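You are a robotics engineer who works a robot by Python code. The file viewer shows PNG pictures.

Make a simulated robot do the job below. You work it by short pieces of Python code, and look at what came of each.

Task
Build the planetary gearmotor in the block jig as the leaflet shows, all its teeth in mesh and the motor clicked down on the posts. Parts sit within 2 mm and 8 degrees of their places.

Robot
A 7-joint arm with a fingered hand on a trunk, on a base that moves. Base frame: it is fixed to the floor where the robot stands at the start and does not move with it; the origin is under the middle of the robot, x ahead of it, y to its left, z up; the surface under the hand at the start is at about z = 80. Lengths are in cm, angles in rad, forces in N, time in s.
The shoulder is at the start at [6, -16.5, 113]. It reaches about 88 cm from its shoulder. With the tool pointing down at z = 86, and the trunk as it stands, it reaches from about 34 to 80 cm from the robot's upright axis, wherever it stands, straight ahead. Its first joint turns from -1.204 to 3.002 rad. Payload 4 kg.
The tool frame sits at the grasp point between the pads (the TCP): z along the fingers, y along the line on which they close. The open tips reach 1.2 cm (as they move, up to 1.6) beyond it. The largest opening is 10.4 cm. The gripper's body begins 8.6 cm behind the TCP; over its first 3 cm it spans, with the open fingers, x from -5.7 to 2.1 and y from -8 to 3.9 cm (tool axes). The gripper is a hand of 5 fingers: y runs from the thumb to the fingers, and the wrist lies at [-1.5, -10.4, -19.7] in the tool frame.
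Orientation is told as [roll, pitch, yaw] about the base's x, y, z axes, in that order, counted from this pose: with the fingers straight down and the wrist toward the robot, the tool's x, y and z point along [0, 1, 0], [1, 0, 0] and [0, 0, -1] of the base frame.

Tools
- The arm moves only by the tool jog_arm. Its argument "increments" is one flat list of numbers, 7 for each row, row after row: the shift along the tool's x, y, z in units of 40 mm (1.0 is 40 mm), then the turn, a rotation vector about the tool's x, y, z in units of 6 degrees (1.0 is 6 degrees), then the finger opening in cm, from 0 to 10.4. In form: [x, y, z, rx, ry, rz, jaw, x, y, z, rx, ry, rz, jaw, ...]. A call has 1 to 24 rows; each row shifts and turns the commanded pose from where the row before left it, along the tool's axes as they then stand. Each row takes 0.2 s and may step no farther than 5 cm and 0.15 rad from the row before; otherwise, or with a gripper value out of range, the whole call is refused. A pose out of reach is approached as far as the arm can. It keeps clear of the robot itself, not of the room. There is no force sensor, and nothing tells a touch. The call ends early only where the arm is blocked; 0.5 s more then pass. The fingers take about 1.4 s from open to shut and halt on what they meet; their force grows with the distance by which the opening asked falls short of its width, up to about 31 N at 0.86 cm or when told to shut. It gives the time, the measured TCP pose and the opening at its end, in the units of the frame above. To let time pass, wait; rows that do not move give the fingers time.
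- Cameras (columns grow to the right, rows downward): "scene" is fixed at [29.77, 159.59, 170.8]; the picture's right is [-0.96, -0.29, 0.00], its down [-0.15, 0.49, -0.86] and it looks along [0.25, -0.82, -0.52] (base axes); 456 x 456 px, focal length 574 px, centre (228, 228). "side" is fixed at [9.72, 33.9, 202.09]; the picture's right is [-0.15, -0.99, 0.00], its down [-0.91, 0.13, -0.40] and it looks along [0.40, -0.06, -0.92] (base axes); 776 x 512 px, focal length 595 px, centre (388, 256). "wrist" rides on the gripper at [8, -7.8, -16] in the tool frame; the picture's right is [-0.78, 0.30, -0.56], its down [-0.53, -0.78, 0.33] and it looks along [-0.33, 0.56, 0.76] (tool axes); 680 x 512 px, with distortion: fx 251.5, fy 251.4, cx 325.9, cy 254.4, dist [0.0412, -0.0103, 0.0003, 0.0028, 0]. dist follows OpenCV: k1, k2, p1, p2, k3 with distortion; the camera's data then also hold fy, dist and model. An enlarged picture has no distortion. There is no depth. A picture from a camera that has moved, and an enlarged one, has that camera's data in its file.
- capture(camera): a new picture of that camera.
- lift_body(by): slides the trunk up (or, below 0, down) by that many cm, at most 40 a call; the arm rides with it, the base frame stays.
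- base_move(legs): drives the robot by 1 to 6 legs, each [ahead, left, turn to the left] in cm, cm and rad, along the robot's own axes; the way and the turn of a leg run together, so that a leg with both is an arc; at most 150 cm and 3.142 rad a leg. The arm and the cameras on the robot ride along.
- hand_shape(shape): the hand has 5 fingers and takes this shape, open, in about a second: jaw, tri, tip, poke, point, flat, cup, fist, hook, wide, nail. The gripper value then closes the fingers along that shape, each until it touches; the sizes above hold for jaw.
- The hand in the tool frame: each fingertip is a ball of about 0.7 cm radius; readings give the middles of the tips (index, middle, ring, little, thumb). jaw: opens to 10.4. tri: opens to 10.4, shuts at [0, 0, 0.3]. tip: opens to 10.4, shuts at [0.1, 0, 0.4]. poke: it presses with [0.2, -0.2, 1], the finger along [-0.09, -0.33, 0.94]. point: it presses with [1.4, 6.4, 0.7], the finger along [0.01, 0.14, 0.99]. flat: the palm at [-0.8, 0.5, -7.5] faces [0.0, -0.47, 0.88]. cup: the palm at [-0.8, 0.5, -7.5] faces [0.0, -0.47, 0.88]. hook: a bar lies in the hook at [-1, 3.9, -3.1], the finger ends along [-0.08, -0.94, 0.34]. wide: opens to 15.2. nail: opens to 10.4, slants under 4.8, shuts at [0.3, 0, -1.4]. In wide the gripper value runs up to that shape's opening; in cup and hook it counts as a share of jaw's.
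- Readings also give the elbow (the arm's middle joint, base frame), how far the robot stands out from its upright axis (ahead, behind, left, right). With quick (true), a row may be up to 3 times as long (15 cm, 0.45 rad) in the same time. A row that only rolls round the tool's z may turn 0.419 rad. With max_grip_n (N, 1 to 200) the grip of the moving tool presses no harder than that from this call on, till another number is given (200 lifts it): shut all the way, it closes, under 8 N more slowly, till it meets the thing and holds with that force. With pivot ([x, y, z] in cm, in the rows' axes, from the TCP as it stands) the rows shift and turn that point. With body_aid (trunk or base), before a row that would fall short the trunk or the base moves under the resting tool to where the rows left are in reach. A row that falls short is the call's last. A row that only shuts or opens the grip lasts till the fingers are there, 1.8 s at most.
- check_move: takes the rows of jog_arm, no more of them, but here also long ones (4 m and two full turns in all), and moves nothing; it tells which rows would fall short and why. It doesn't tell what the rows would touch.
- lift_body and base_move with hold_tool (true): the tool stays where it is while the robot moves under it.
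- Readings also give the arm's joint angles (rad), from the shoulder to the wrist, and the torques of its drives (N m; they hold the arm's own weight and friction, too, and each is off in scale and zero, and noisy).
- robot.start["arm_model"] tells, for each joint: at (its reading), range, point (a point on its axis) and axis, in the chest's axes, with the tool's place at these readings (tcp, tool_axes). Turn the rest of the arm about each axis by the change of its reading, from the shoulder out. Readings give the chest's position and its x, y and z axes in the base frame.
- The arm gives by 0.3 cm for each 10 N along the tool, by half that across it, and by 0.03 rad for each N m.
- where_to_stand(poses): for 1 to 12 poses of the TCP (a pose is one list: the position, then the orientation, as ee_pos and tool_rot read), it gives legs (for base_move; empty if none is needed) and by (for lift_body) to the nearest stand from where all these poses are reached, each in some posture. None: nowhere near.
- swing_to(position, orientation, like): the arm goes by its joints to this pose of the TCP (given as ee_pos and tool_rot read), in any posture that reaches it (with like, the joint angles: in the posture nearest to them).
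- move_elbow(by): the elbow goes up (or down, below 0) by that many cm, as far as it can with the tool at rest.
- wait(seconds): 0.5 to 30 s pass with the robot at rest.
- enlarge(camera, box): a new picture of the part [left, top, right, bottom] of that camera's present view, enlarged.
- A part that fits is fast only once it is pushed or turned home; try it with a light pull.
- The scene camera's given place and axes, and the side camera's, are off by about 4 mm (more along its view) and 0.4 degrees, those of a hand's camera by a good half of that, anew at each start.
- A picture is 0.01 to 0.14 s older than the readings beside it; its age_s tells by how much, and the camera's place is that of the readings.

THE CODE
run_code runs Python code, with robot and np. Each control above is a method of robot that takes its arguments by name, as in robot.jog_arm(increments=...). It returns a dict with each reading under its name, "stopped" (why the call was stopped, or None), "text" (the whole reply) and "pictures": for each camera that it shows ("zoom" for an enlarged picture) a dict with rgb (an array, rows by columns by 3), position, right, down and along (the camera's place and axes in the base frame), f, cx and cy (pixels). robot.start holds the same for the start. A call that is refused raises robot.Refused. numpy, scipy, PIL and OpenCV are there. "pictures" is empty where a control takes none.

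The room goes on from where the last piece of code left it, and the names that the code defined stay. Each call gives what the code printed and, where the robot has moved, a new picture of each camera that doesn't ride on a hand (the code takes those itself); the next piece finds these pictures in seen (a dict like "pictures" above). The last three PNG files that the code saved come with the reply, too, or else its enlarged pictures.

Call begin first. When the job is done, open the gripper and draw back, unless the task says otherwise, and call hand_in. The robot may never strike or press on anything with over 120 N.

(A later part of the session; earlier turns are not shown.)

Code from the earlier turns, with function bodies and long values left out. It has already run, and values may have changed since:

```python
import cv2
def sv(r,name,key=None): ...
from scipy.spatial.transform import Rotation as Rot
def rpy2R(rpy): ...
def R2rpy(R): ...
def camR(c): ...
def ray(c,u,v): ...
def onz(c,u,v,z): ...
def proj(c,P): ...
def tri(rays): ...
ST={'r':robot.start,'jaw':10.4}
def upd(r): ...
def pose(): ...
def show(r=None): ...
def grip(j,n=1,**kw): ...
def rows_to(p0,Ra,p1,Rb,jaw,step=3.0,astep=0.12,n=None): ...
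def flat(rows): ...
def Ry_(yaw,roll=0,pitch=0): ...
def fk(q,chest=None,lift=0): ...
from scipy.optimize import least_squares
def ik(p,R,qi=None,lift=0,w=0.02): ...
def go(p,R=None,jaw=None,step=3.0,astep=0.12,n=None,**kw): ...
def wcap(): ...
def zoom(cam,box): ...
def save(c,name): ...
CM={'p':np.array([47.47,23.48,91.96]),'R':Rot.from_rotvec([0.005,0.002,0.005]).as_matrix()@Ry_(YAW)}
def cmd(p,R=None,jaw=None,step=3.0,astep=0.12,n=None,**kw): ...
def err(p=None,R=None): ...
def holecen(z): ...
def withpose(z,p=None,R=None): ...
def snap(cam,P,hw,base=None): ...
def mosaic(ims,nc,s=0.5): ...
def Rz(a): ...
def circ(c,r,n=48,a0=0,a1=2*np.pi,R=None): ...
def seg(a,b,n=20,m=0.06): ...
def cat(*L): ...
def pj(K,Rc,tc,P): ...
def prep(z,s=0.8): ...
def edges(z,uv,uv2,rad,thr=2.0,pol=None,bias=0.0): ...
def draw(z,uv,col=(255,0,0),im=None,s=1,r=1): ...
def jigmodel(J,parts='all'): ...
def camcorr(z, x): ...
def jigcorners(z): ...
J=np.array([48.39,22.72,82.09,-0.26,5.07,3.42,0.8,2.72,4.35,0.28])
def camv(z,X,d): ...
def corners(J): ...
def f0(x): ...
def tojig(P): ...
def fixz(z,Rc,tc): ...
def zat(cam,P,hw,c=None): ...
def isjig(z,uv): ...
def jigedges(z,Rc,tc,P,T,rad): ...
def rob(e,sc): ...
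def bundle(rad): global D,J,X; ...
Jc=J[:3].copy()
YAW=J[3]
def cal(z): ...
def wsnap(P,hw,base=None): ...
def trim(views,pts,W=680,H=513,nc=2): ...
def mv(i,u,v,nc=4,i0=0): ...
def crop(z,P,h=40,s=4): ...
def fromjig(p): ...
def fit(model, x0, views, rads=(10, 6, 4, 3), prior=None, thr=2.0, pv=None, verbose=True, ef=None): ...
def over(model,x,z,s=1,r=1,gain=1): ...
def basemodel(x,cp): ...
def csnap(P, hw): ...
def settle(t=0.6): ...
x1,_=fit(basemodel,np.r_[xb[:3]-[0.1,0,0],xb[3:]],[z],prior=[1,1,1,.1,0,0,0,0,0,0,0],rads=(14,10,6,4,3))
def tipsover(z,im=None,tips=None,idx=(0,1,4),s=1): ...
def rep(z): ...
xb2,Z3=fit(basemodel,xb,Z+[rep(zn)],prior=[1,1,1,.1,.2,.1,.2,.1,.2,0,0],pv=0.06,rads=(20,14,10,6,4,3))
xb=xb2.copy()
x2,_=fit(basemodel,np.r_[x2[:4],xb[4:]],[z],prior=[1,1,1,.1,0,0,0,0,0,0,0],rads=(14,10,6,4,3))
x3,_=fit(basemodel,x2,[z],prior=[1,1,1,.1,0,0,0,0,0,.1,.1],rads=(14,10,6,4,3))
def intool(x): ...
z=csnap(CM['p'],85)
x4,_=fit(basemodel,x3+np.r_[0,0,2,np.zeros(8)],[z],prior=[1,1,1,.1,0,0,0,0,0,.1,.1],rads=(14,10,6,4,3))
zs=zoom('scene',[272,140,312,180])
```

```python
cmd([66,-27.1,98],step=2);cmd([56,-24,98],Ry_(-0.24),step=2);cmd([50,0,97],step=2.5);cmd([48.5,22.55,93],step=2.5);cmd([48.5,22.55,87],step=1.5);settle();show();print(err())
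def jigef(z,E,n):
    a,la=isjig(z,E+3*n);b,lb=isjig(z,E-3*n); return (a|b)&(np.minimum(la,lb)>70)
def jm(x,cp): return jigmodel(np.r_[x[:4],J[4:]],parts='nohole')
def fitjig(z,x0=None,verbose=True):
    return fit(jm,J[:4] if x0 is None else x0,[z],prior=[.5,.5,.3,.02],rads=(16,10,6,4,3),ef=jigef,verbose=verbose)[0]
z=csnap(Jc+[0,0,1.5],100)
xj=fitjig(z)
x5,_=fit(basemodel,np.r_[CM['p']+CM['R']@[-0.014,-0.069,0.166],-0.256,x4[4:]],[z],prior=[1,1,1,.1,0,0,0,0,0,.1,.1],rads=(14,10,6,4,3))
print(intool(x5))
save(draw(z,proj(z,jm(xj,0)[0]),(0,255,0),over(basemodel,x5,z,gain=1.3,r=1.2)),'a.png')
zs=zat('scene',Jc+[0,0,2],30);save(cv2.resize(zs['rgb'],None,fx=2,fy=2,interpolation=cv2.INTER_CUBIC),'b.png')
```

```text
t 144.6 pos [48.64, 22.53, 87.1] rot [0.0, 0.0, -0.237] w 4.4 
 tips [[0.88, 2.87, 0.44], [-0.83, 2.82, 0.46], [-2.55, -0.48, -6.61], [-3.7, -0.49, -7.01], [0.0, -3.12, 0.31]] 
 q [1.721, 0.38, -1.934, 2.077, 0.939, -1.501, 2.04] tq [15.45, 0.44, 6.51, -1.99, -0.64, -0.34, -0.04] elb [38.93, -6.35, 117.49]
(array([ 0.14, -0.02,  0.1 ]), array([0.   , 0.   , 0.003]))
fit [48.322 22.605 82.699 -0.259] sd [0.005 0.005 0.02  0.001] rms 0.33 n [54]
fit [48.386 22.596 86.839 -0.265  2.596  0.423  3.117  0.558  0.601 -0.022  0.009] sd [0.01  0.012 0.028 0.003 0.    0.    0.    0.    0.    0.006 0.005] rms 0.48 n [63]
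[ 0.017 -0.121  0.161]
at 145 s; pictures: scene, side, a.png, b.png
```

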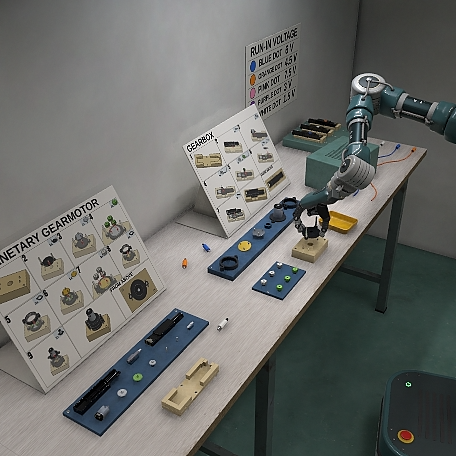

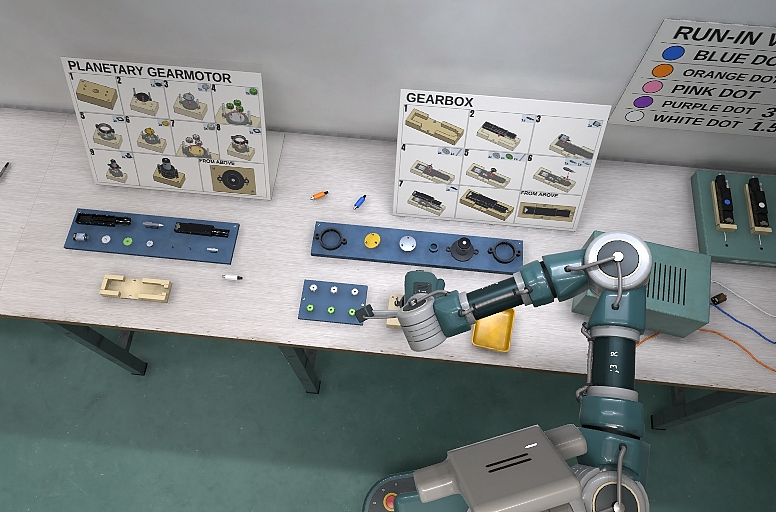

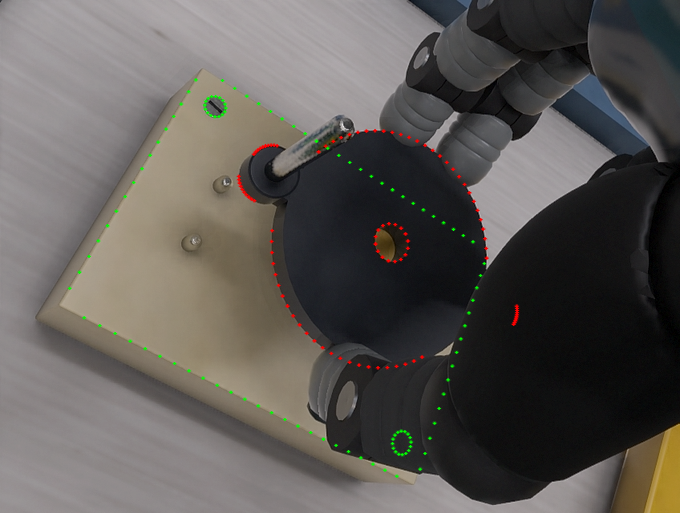

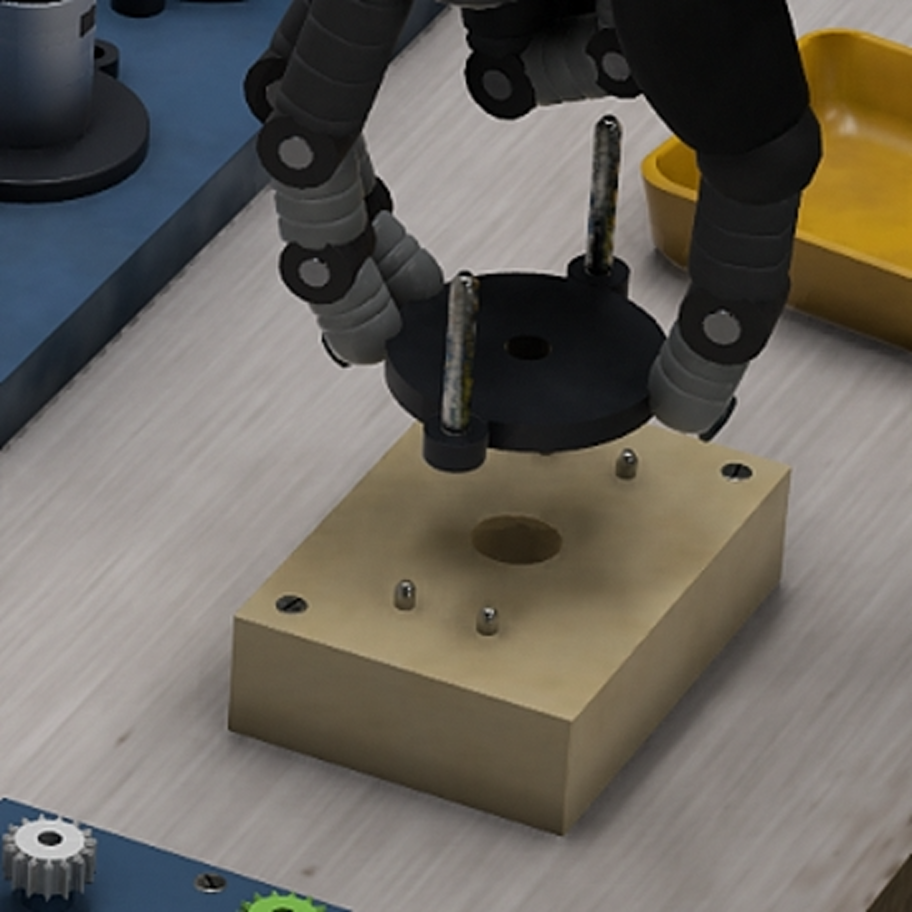

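```python
def jigscene(x):
    c=J[:3];C=corners(J);dz=np.array([0,0,-x[6]])
    return cat(seg(C[0],C[3],16),seg(C[3],C[2],24),seg(C[0]+dz,C[3]+dz,16),seg(C[3]+dz,C[2]+dz,24),seg(C[0],C[0]+dz,10),seg(C[3],C[3]+dz,10),seg(C[2],C[2]+dz,10),seg(C[0],C[1],20,0.05),circ(c,J[6],24),seg(C[2],C[2]+(C[1]-C[2])*0.3,6))
def calfixed(z,model,x0,sig,rads):
    x=np.array(x0,float);sig=np.array(sig)
    for rad in rads:
        P,T=model(x);Rc,tc=camcorr(z,x);E,n,ok=edges(z,pj(z,Rc,tc,P),pj(z,Rc,tc,P+.01*T),rad)
        s=least_squares(lambda y:np.r_[rob(((pj(z,*camcorr(z,y),model(y)[0])-E)*n).sum(1)[ok]/0.6,max(1,rad/3)),(y-x0)/sig],x,x_scale='jac');x=s.x
    print(x,np.std(s.fun),ok.sum());return x
u,v=proj(zs,J[:3])[0];print(u,v,zs['f'])
x0=np.array([-(270-v)/zs['f'],(258-u)/zs['f'],0,0,0,0,2.5])
XS=calfixed(zs,jigscene,x0,[.01,.01,.007,.4,.4,.6,.2],(10,6,4,3,2));print(XS*1000)
def scal(z): return fixz(z,*camcorr(z,XS))
def ssnap(P,hw=38):
    c=scal(robot.start['pictures']['scene']);return scal(zat('scene',P,hw,c))
def toworld(z,xj):  # put a wrist picture into jig-true coordinates, given the jig's fitted pose in it
    Rd=Rz(J[3]-xj[3]);Rc=camR(z)@Rd.T
    z=fixz(z,Rc,J[:3]+Rd@(z['position']-xj[:3]));z['tp']=J[:3]+Rd@(z['cp']-xj[:3]);z['tR']=Rd@z['cR'];return z
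def sil(c,r,h,cp,R=None,n=24,top=(0,1),span=1.45):
    # visible outline of an upright cylinder whose top centre is c: far top arc, near bottom arc
    R=np.eye(3) if R is None else R; d=R.T@(np.array(c)-cp);a=np.arctan2(d[1],d[0])
    return [circ(c,r,n,a-span,a+span,R),circ(c-R[:,2]*h,r,n,a+np.pi-span,a+np.pi+span,R)]
def sides(c,r,h,cp,R=None,n=8,m=0.08):
    R=np.eye(3) if R is None else R; d=np.array(c)-cp;s=np.cross(d,R[:,2]);s/=np.linalg.norm(s)
    return [seg(c+s*r,c+s*r-R[:,2]*h,n,m),seg(c-s*r-R[:,2]*h,c-s*r,n,m)]
def basemodel2(x,cp):
    cx,cy,cz,yaw,tx,ty,k,hp,rp=x; R=Rot.from_rotvec([tx,ty,0]).as_matrix()@Rz(yaw);c=np.array([cx,cy,cz])
    L=sil(c,2.596*k,0.6*k,cp,R,30)+[circ(c,0.423*k,16,R=R)]
    for sg in (1,-1):
        e=c+sg*R[:,1]*3.117*k
        L+=sides(e+R[:,2]*(hp-0.3),rp,hp-0.8,cp,R,10)
        L+=[sil(e,0.558*k,0.6*k,cp,R,10)[0 if sg<0 else 1]]
    return cat(*L)
zw=toworld(z,xj);zsc=scal(zs)
x6,_=fit(basemodel2,np.r_[x5[:3]-xj[:3]+J[:3],-0.26,0,0,1,3.25,0.21],[zw,zsc],prior=[1,1,1,.1,.1,.1,.02,0,.05],rads=(8,6,4,3,2))
save(over(basemodel2,x6,zw,gain=1.3),'a.png');save(draw(zsc,proj(zsc,jigscene(XS)[0]),(0,255,0),over(basemodel2,x6,zsc,s=2,gain=1.3),s=2),'b.png')
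```

```text
224.19803324007324 273.1131015427647 4362.4
[ 0.003  0.006 -0.008 -0.217 -0.579 -0.161  2.538] 0.4110166980179122 158
[   3.052    6.221   -8.475 -216.506 -579.303 -161.317 2537.932]
fit [48.52  22.596 87.    -0.261 -0.025  0.012  0.993  3.25   0.23 ] sd [0.003 0.007 0.007 0.002 0.003 0.003 0.002 0.    0.005] rms 0.61 n [58, 80]
at 145 s; pictures: a.png, b.png
```

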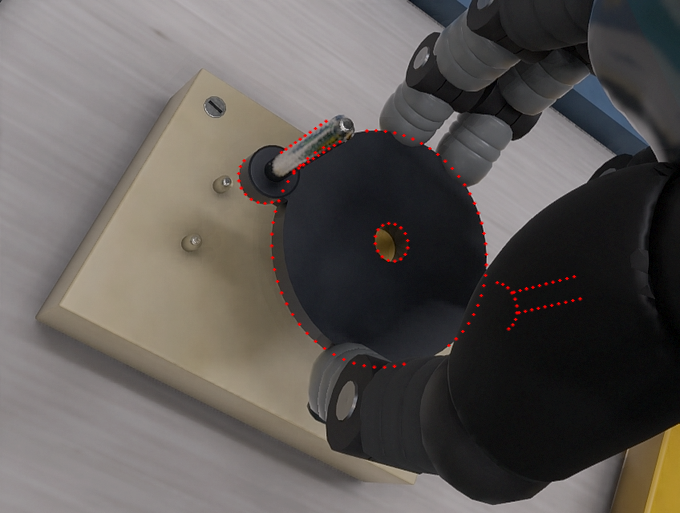

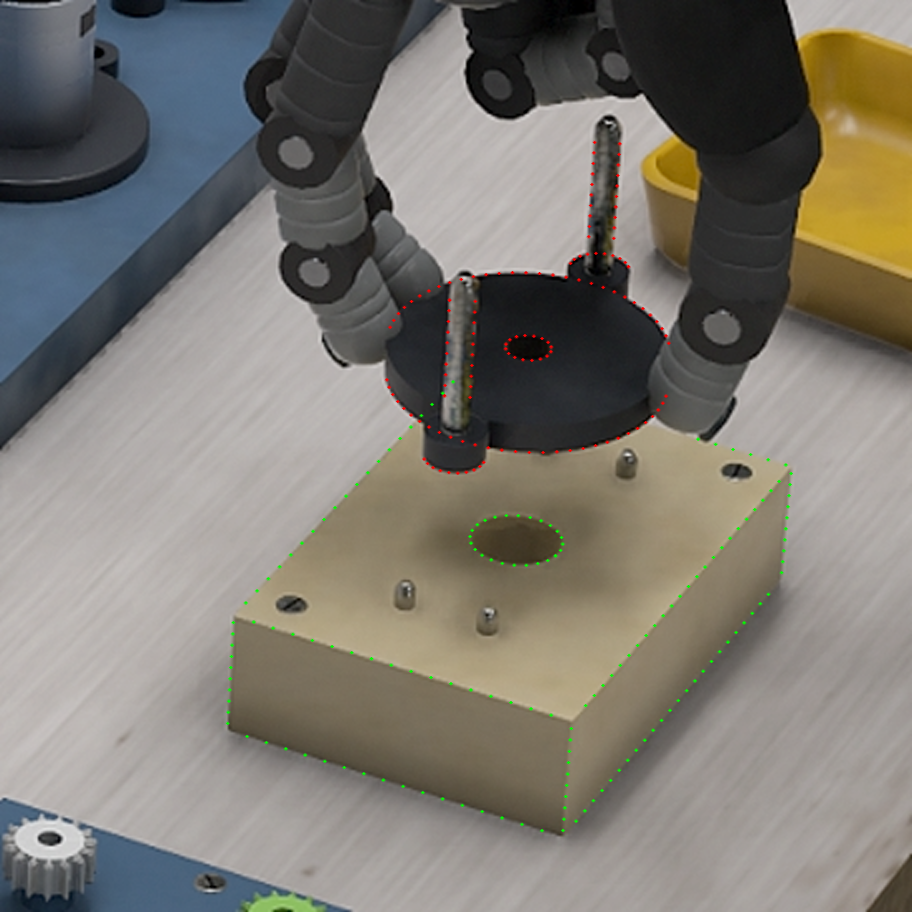

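```python
def look(P=None,hw=100,verbose=False,shw=30):
    P=Jc+[0,0,1.5] if P is None else P
    z=csnap(P,hw);xj=fitjig(z,ST.get('xj'),verbose);ST['xj']=xj
    zw=toworld(z,xj);return zw,ssnap(P,shw)
def rel(d,rv=(0,0,0),about=None,**kw):
    dR=Rot.from_rotvec(rv).as_matrix();p=CM['p']+np.array(d,float)
    if about is not None: p=p+np.array(about)-dR@np.array(about)
    return cmd(p,dR@CM['R'],**kw)
def two(model,x,zw,zsc,gain=1.3):
    a=over(model,x,zw,gain=gain);b=over(model,x,zsc,s=513/zsc['rgb'].shape[0],gain=gain,r=0.8);save(np.hstack([a,b[:a.shape[0]]]),'a.png')
ST['xj']=xj
rel([-0.04,-0.05,-2.4],[0.022,-0.011,0.005],step=0.8);settle()
zw,zsc=look();print(ST['xj'])
x6,_=fit(basemodel2,np.r_[J[:2],84.6,J[3],0,0,0.993,3.25,0.23],[zw,zsc],prior=[1,1,1,.1,.1,.1,0,0,0],rads=(8,6,4,3,2));print(x6[:3]-J[:3])
two(basemodel2,x6,zw,zsc)
```

```text
[48.299 22.493 82.744 -0.255]
fit [48.538 22.662 84.594 -0.25   0.024 -0.003  0.993  3.25   0.23 ] sd [0.003 0.006 0.006 0.001 0.002 0.002 0.    0.    0.   ] rms 0.62 n [49, 95]
[0.06  0.115 1.825]
at 147 s; pictures: scene, side, a.png
```

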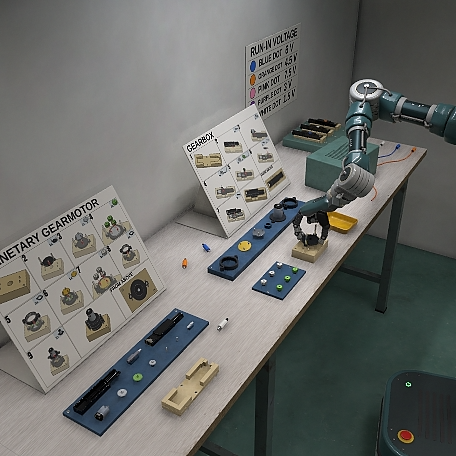

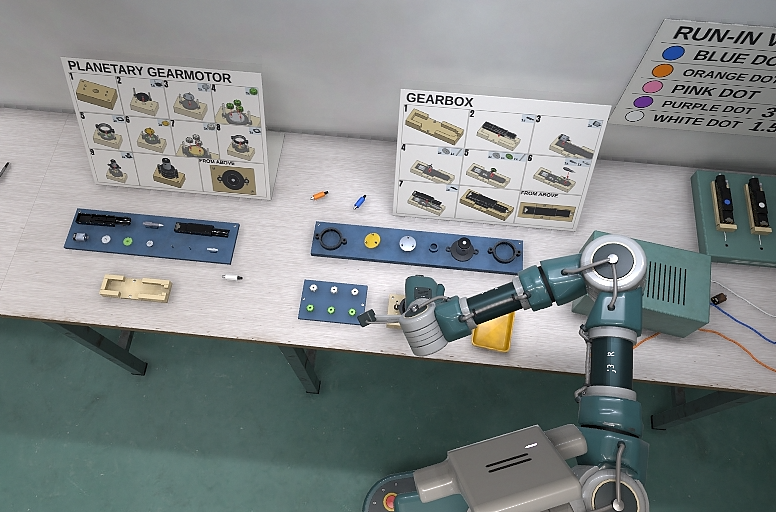

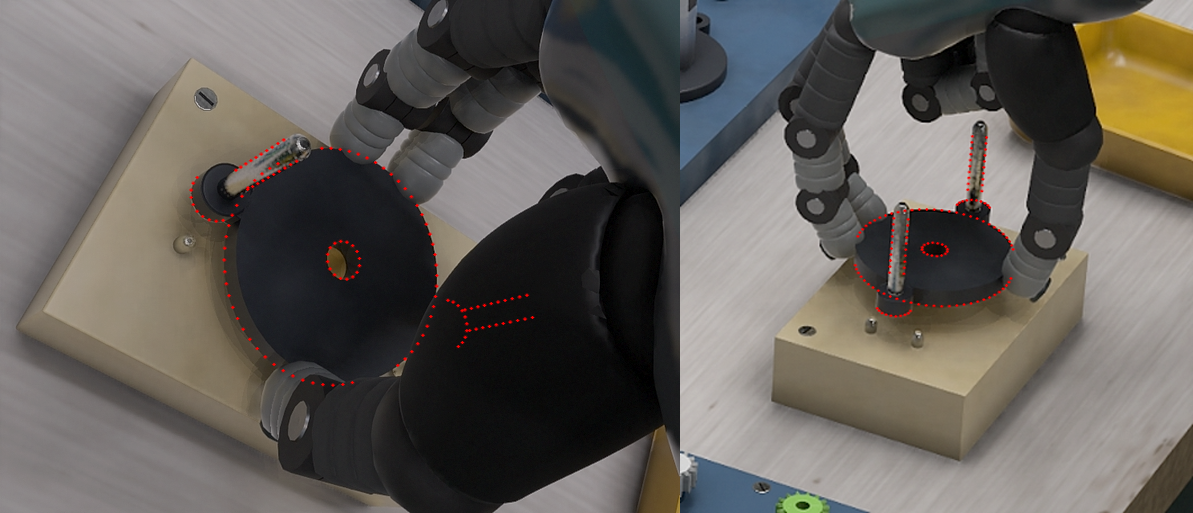

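```python
def step_base(d,rv=(0,0,0)):
    global x6,zw,zsc
    rel(d,rv,step=0.3);settle()
    zw,zsc=look()
    x6,_=fit(basemodel2,np.r_[x6[:3]+d,J[3],0,0,0.993,3.25,0.23],[zw,zsc],prior=[1,1,1,.1,.1,.1,0,0,0],rads=(8,6,4,3,2));print(x6[:3]-J[:3],zw['tp']-J[:3])
step_base([-0.06,-0.115,-0.3],[-0.012,0,-0.004])
e=J[:2]-x6[:2]
step_base(np.r_[0.8*e,-0.25])
two(basemodel2,x6,zw,zsc)
```

```text
fit [48.512 22.537 84.356 -0.253  0.008 -0.007  0.993  3.25   0.23 ] sd [0.003 0.005 0.006 0.001 0.002 0.002 0.    0.    0.   ] rms 0.60 n [58, 85]
[ 0.033 -0.011  1.587] [ 0.129 -0.107  1.645]
fit [48.476 22.52  84.106 -0.252  0.009 -0.006  0.993  3.25   0.23 ] sd [0.003 0.005 0.006 0.001 0.002 0.002 0.    0.    0.   ] rms 0.58 n [63, 82]
[-0.003 -0.027  1.337] [ 0.099 -0.128  1.382]
at 149 s; pictures: scene, side, a.png
```

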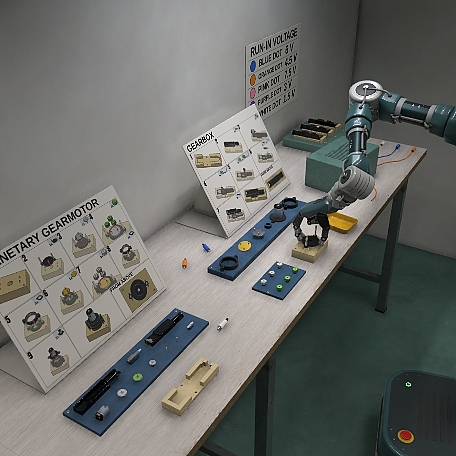

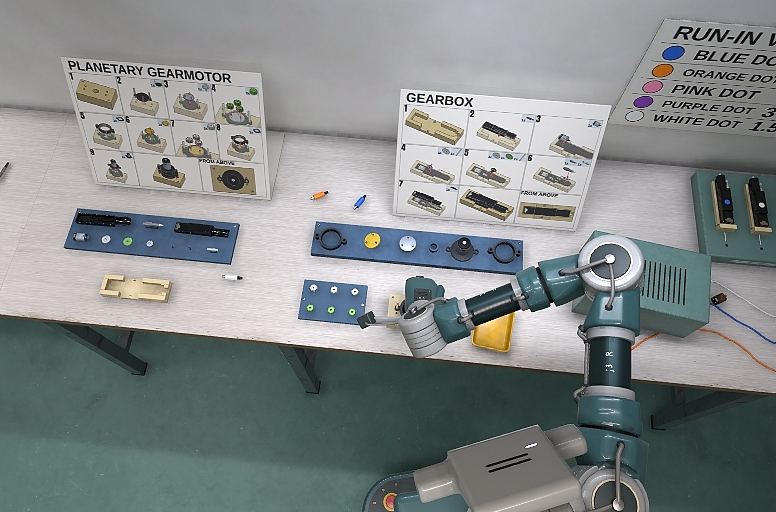

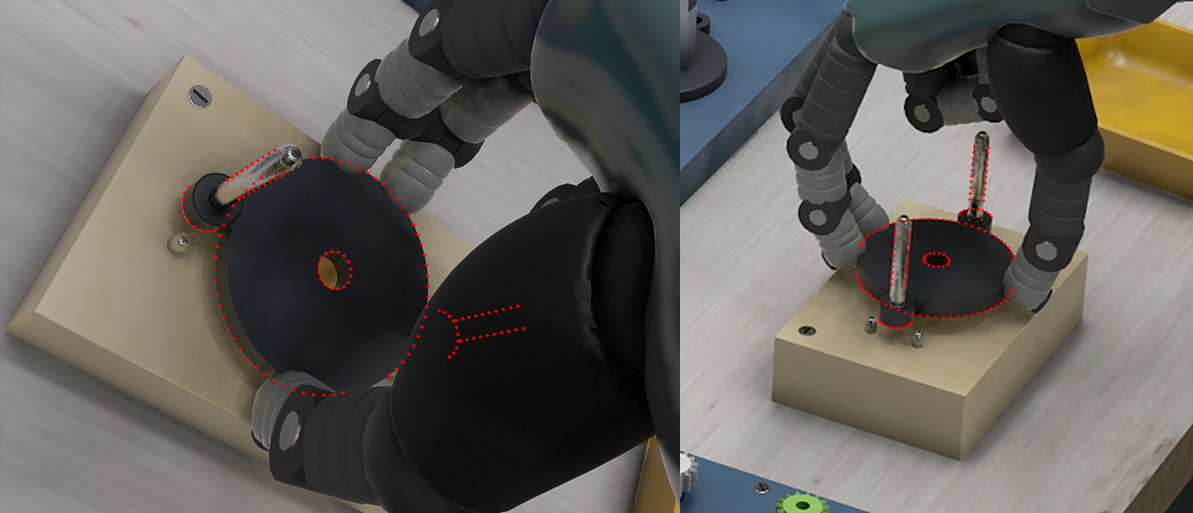

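```python
step_base([0,0.02,-0.2]);step_base([0,0.0,-0.17])
two(basemodel2,x6,zw,zsc);show()
```

```text
fit [48.48  22.524 83.918 -0.254  0.009 -0.008  0.993  3.25   0.23 ] sd [0.003 0.005 0.007 0.001 0.002 0.002 0.    0.    0.   ] rms 0.65 n [55, 89]
[ 0.002 -0.023  1.149] [ 0.105 -0.138  1.193]
fit [48.482 22.568 83.737 -0.269  0.018 -0.007  0.993  3.25   0.23 ] sd [0.003 0.005 0.006 0.001 0.002 0.002 0.    0.    0.   ] rms 0.61 n [62, 96]
[0.003 0.021 0.968] [ 0.14  -0.123  1.01 ]
t 152.0 pos [48.5, 22.47, 83.73] rot [0.012, -0.008, -0.236] w 4.39 
 tips [[0.88, 2.87, 0.44], [-0.79, 2.87, 0.42], [-2.55, -0.48, -6.61], [-3.7, -0.49, -7.01], [0.09, -3.26, 0.39]] 
 q [1.649, 0.375, -1.974, 2.063, 0.841, -1.482, 2.079] tq [14.1, 0.47, 5.39, -1.62, -0.41, -0.31, -0.05] elb [39.01, -6.1, 114.72]
at 152 s; pictures: scene, side, a.png
```

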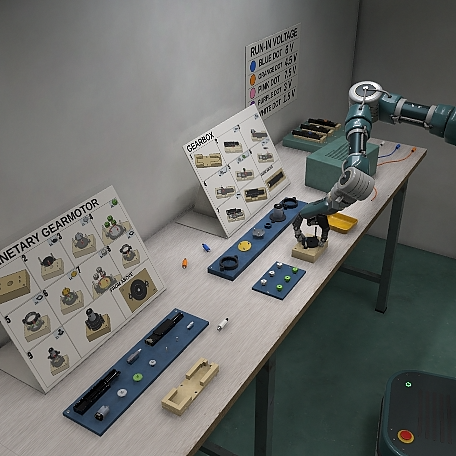

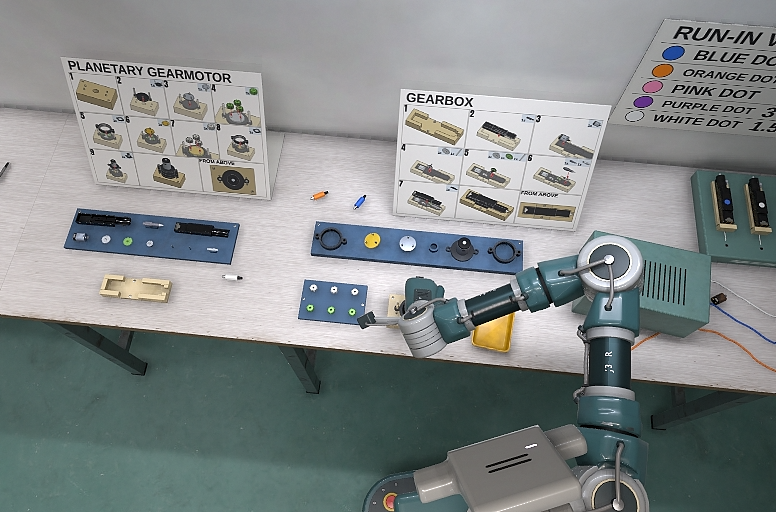

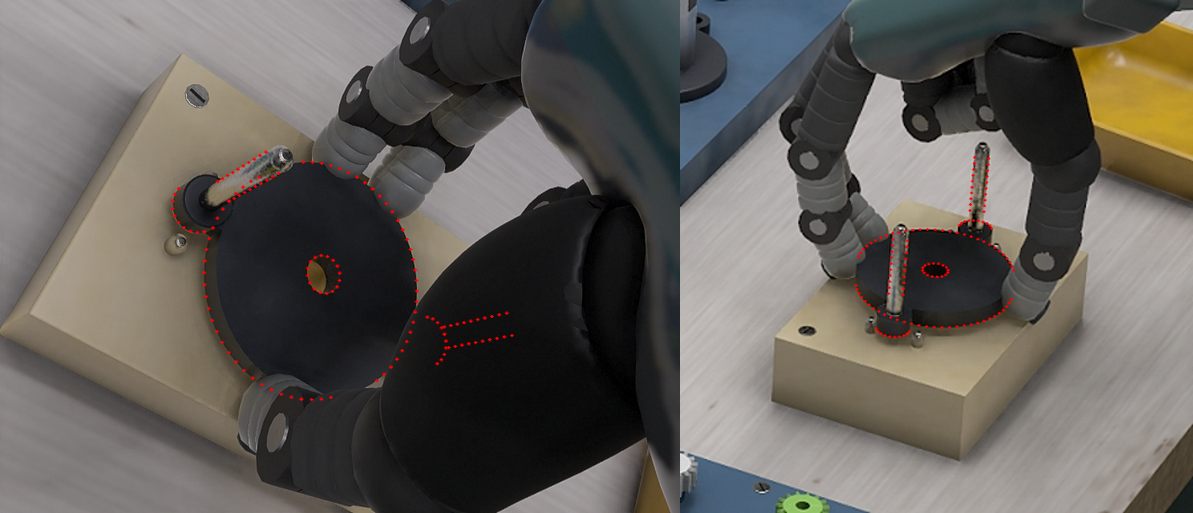

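```python
rel([0,0,0.06]);grip(5.0);grip(6.2);settle()
rel([0,0,5],step=1.5);cmd(Jc+[0,-1.5,6.5],Ry_(YAW),jaw=8);settle()
zw,zsc=look(Jc+[0,0,1],90)
x6,_=fit(basemodel2,np.r_[J[:2],J[2]+0.6,J[3],0,0,0.993,3.25,0.23],[zw,zsc],prior=[1,1,1,.1,.1,.1,0.01,0,0.02],rads=(8,6,4,3,2));print(x6[:3]-J[:3])
two(basemodel2,x6,zw,zsc)
```

```text
fit [48.445 22.524 83.414 -0.265  0.003  0.005  0.999  3.25   0.233] sd [0.003 0.004 0.006 0.001 0.002 0.002 0.001 0.    0.004] rms 0.61 n [100, 87]
[-0.034 -0.023  0.645]
at 157 s; pictures: scene, side, a.png
```

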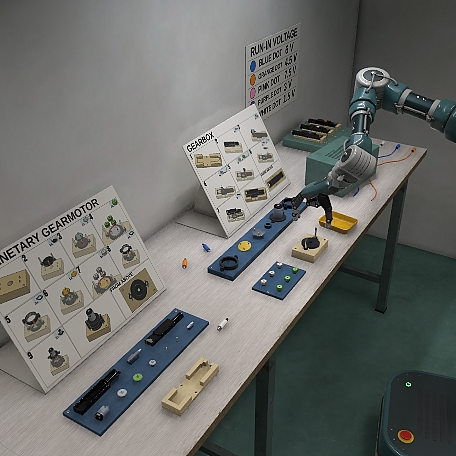

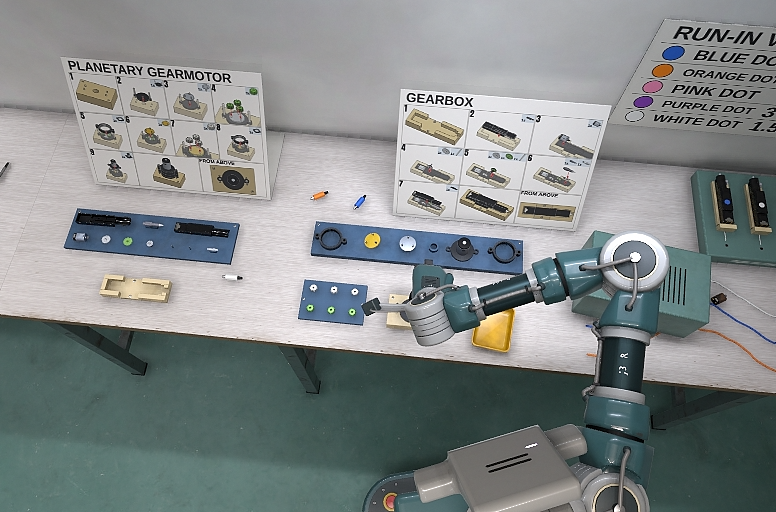

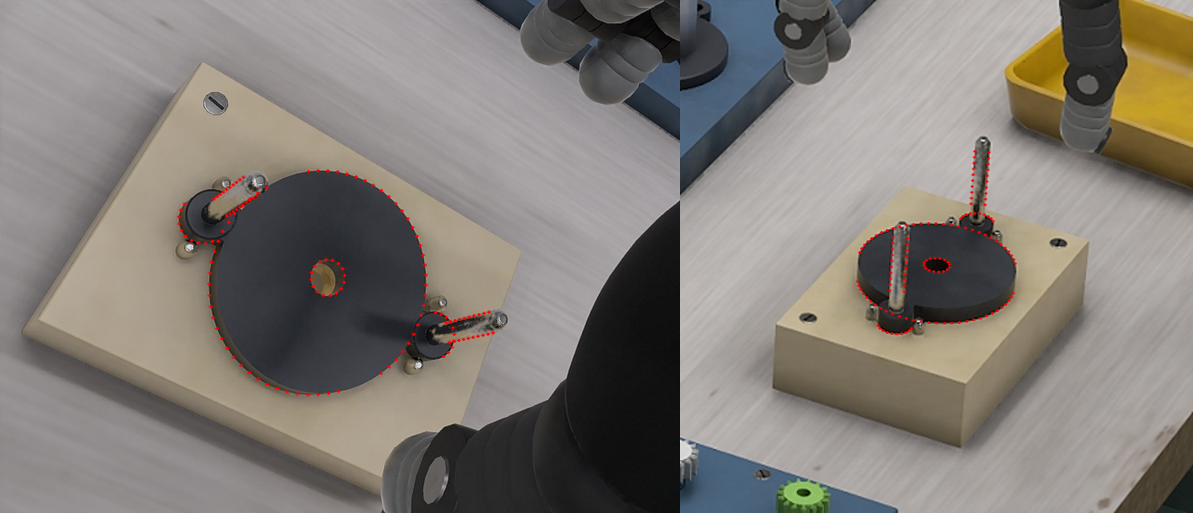

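```python
AX0=x6[:3].copy();BYAW=x6[3]
S0=np.array([63.8,21.0,83.0]);Y0=np.array([65.9,28.4,82.5])
WS=[];WY=[]
for p,y in [([61,19,91],YAW),([66,14,92],0.2),([63.5,22,88],YAW)]:
    cmd(p,Ry_(y),jaw=7);settle();w=cal(wcap());WS.append(wsnap(S0,57,w));WY.append(wsnap(Y0,57,w))
zs=ssnap(S0,19);zy=ssnap(Y0,19)
save(mosaic(WS+[zs],2,1),'a.png');save(mosaic(WY+[zy],2,1),'b.png')
```

```text
at 163 s; pictures: scene, side, a.png, b.png
```

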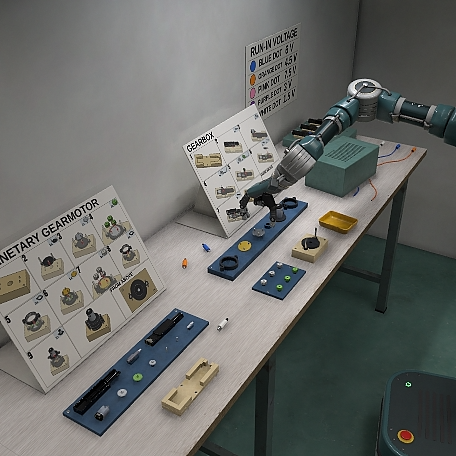

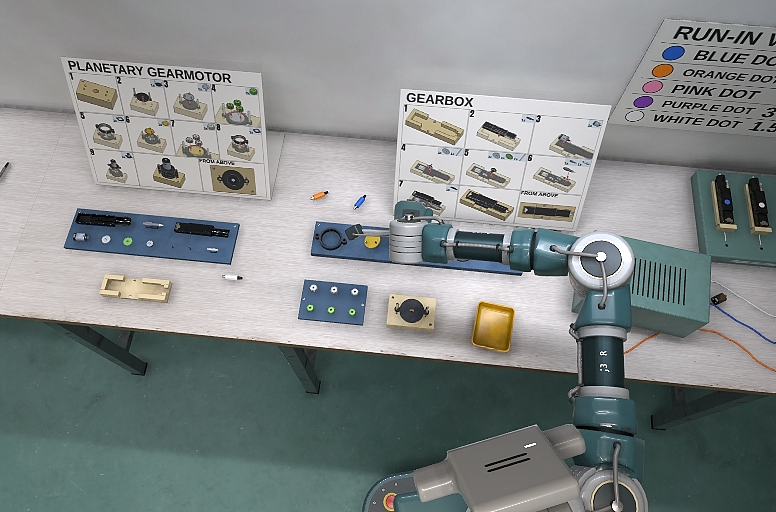

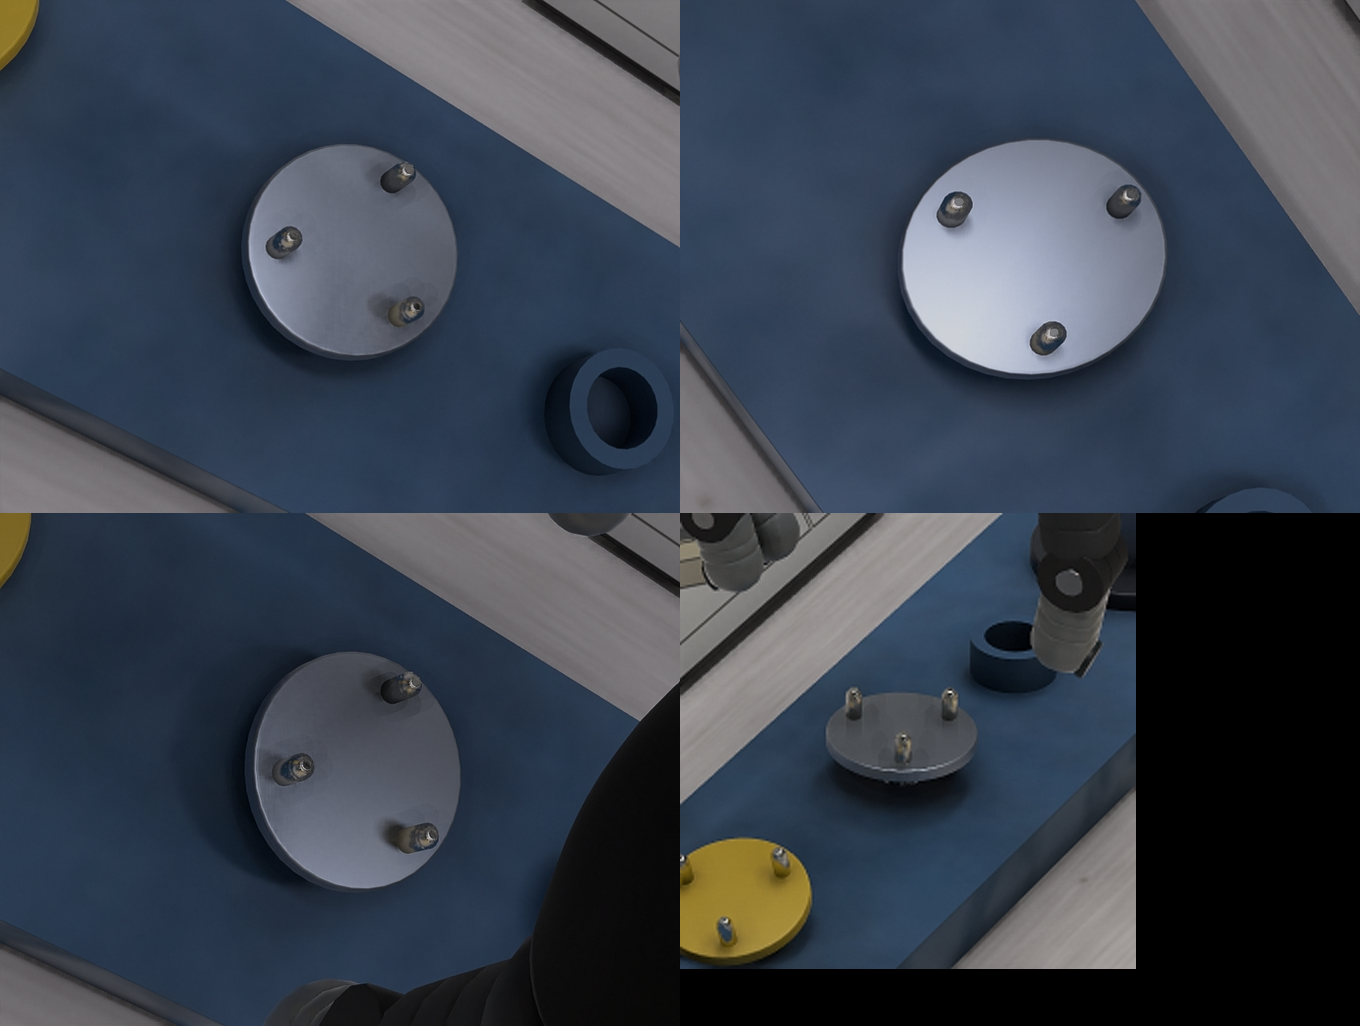

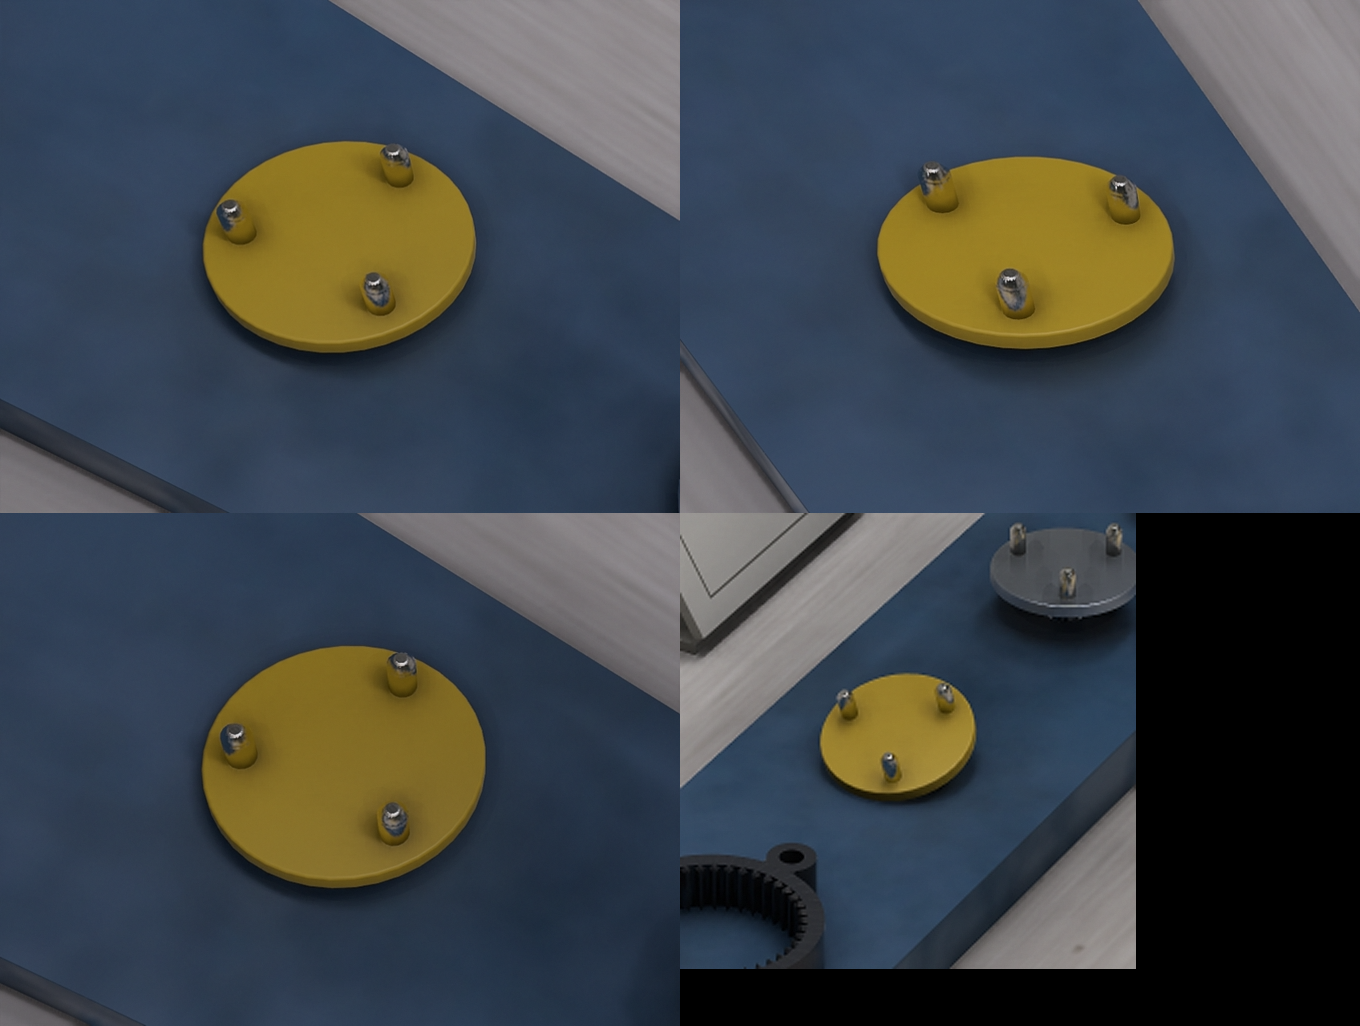

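```python
def Rt(tx,ty,yaw): return Rot.from_rotvec([tx,ty,0]).as_matrix()@Rz(yaw)
def carmodel(x,cp):
    cx,cy,cz,yaw,tx,ty,Ro,th,rc,rp,hp=x;R=Rt(tx,ty,yaw);c=np.array([cx,cy,cz])
    L=sil(c,Ro,th,cp,R,28)
    for k in range(3):
        e=c+R@Rz(k*2*np.pi/3)@[rc,0,0]
        L+=[sil(e+R[:,2]*hp,rp,hp,cp,R,7,span=1.3)[1]]+sides(e+R[:,2]*(hp-0.2),rp,hp-0.2,cp,R,3,0.2)+[circ(e+R[:,2]*hp,0.085,6,R=R)]
    return cat(*L)
ZS=WS+[zs];ZY=WY+[zy]
tips=[[(407,170),(1129,194),(410,682),(854,689)],[(289,236),(958,203),(303,765),(904,737)],[(415,306),(1053,332),(431,834),(950,690)]]
TP=np.array([trim(ZS,t)[0] for t in tips]);print(TP,[trim(ZS,t)[1] for t in tips],TP.mean(0),np.linalg.norm(TP-TP.mean(0),axis=1))
tips=[[(394,150),(1121,181),(401,659),(844,692)],[(230,206),(933,168),(235,731),(890,757)],[(373,279),(1009,275),(392,809),(946,686)]]
TY=np.array([trim(ZY,t)[0] for t in tips]);print(TY,[trim(ZY,t)[1] for t in tips],TY.mean(0),np.linalg.norm(TY-TY.mean(0),axis=1))
d=TP[0]-TP.mean(0)
xs,ZS2=fit(carmodel,np.r_[TP.mean(0)-[0,0,0.6],np.arctan2(d[1],d[0]),0,0,1.65,0.3,1.15,0.2,0.6],ZS,prior=[1,1,1,.2,.05,.05,.2,.1,.1,.05,.2],pv=0.06,rads=(14,10,6,4,3,2))
print([z2['position']-z['position'] for z,z2 in zip(ZS,ZS2)])
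save(mosaic([over(carmodel,xs,z,gain=1.2) for z in ZS2],2,1),'a.png')
n=np.cross(TY[1]-TY[0],TY[2]-TY[0]);n/=np.linalg.norm(n);n*=np.sign(n[2]);print(n,np.degrees(np.arccos(n[2])))
```

```text
[[65.268 20.453 83.903]
 [63.623 22.068 83.802]
 [63.026 19.828 83.914]] [[0.021443117768058854, 0.020700819960656307, 0.08672218186630908, 0.04591552748412691], [0.04538453544828758, 0.03354178498323917, 0.09630314560032568, 0.02790786716618891], [0.02403552045236211, 0.033248250825309196, 0.09390774694003495, 0.04137488427629918]] [63.973 20.783 83.873] [1.337 1.334 1.346]
[[67.476 28.178 83.433]
 [65.923 29.885 82.992]
 [65.158 27.814 83.826]] [[0.021399919887439053, 0.019085999734121773, 0.07943564518367092, 0.04869553733527991], [0.04355703578054822, 0.03644443170754528, 0.07307561354459742, 0.012898271023720377], [0.04499358067153462, 0.03306210073486359, 0.053963098665774194, 0.027196109266855287]] [66.186 28.626 83.417] [1.366 1.355 1.372]
fit [63.991 20.744 83.093 -0.255  0.002 -0.002  1.807  0.069  1.348  0.197  0.799] sd [0.033 0.039 0.056 0.001 0.002 0.002 0.005 0.009 0.003 0.001 0.009] rms 0.51 n [75, 66, 79, 63]
[array([-0.015, -0.01 , -0.029]), array([-0.048, -0.039,  0.089]), array([ 0.092,  0.055, -0.047]), array([-0.028, -0.007, -0.012])]
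[0.106 0.337 0.935] 20.71298994161942
at 163 s; pictures: a.png
```

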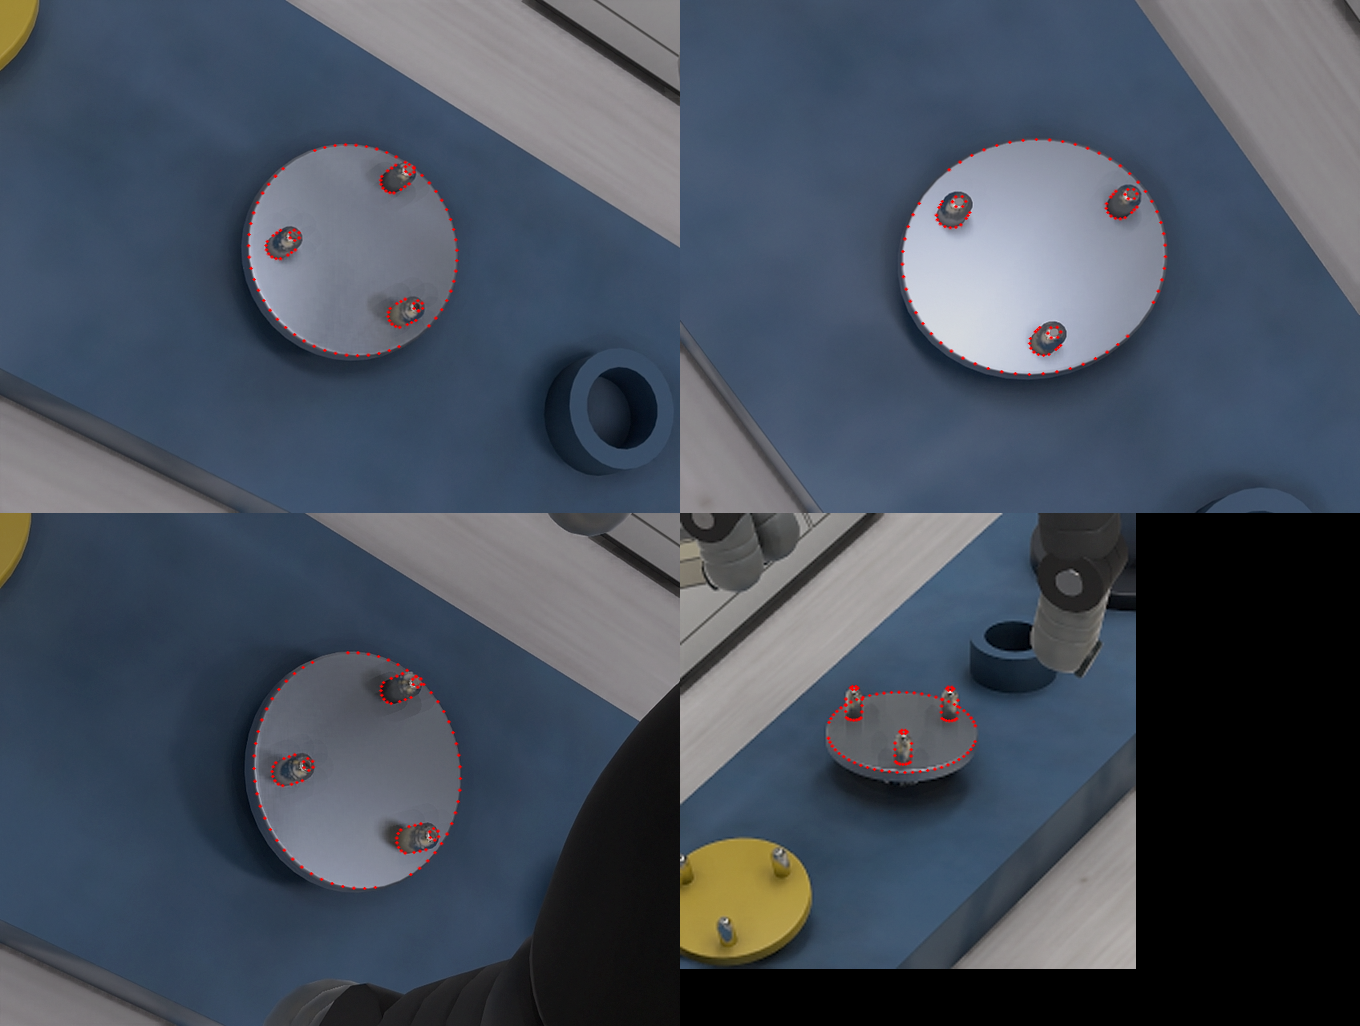

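```python
def carmodel(x,cp):
    cx,cy,cz,yaw,tx,ty,Ro,th,rc,rp,hp=x;R=Rt(tx,ty,yaw);c=np.array([cx,cy,cz])
    d=R.T@(c-cp);a=np.arctan2(d[1],d[0])
    L=sil(c,Ro,th,cp,R,28)+[circ(c,Ro-0.02,16,a+np.pi-1.0,a+np.pi+1.0,R)]
    for k in range(3):
        e=c+R@Rz(k*2*np.pi/3)@[rc,0,0]
        L+=[sil(e+R[:,2]*hp,rp,hp,cp,R,7,span=1.3)[1]]+sides(e+R[:,2]*(hp-0.2),rp,hp-0.2,cp,R,3,0.2)+[circ(e+R[:,2]*hp,0.085,6,R=R)]
    return cat(*L)
xs[7]=0.3
xs,ZS2=fit(carmodel,xs,ZS2,prior=[1,1,1,.2,.05,.05,.2,.1,.1,.05,.2],pv=0.06,rads=(3,2,2))
Rg=Ry_(YAW)
cmd(xs[:3]+[0,0,2.5],Rg,jaw=5.2);cmd(xs[:3]+[0,0,0.9],step=0.8);settle();print(err())
POS=[1,1,1,.2,0,0,0,0,0,0,0];POST=[1,1,1,.2,.1,.1,0,0,0,0,0]
z=csnap(xs[:3],57);x1,_=fit(carmodel,xs,[z],prior=POS,rads=(20,14,10,6,4,3,2));print(intool(x1))
cmd(x1[:3]+[0,0,0.22]-Rg@[0,0.03,0],step=0.4);settle()
z=csnap(xs[:3],57);x1,_=fit(carmodel,x1,[z],prior=POS,rads=(14,10,6,4,3,2));print(intool(x1));show()
two(carmodel,x1,z,ssnap(xs[:3],19))
```

```text
fit [63.986 20.754 83.072 -0.255  0.004 -0.003  1.826  0.328  1.346  0.191  0.824] sd [0.033 0.038 0.053 0.001 0.002 0.002 0.004 0.006 0.003 0.001 0.008] rms 0.61 n [87, 84, 87, 79]
(array([ 0.134,  0.236, -0.012]), array([ 0.003, -0.002, -0.001]))
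fit [63.845 20.648 83.124 -0.253  0.004 -0.003  1.826  0.328  1.346  0.191  0.824] sd [0.004 0.007 0.012 0.002 0.    0.    0.    0.    0.    0.    0.   ] rms 0.66 n [84]
[-0.139 -0.109  0.848]
fit [63.792 20.704 83.08  -0.251  0.004 -0.003  1.826  0.328  1.346  0.191  0.824] sd [0.004 0.006 0.011 0.002 0.    0.    0.    0.    0.    0.    0.   ] rms 0.60 n [84]
[ 0.041 -0.036  0.263]
t 166.5 pos [63.94, 20.95, 83.45] rot [0.003, -0.001, -0.257] w 5.14 
 tips [[0.81, 3.27, 0.45], [-0.92, 3.38, 0.34], [-2.52, -0.64, -5.58], [-3.64, -0.78, -6.16], [-0.06, -3.34, 0.32]] 
 q [1.606, 0.33, -1.934, 1.522, 0.93, -1.213, 1.686] tq [18.32, -0.3, 6.82, -2.56, -0.66, 0.0, 0.0] elb [39.62, -4.69, 114.22]
at 167 s; pictures: scene, side, a.png
```

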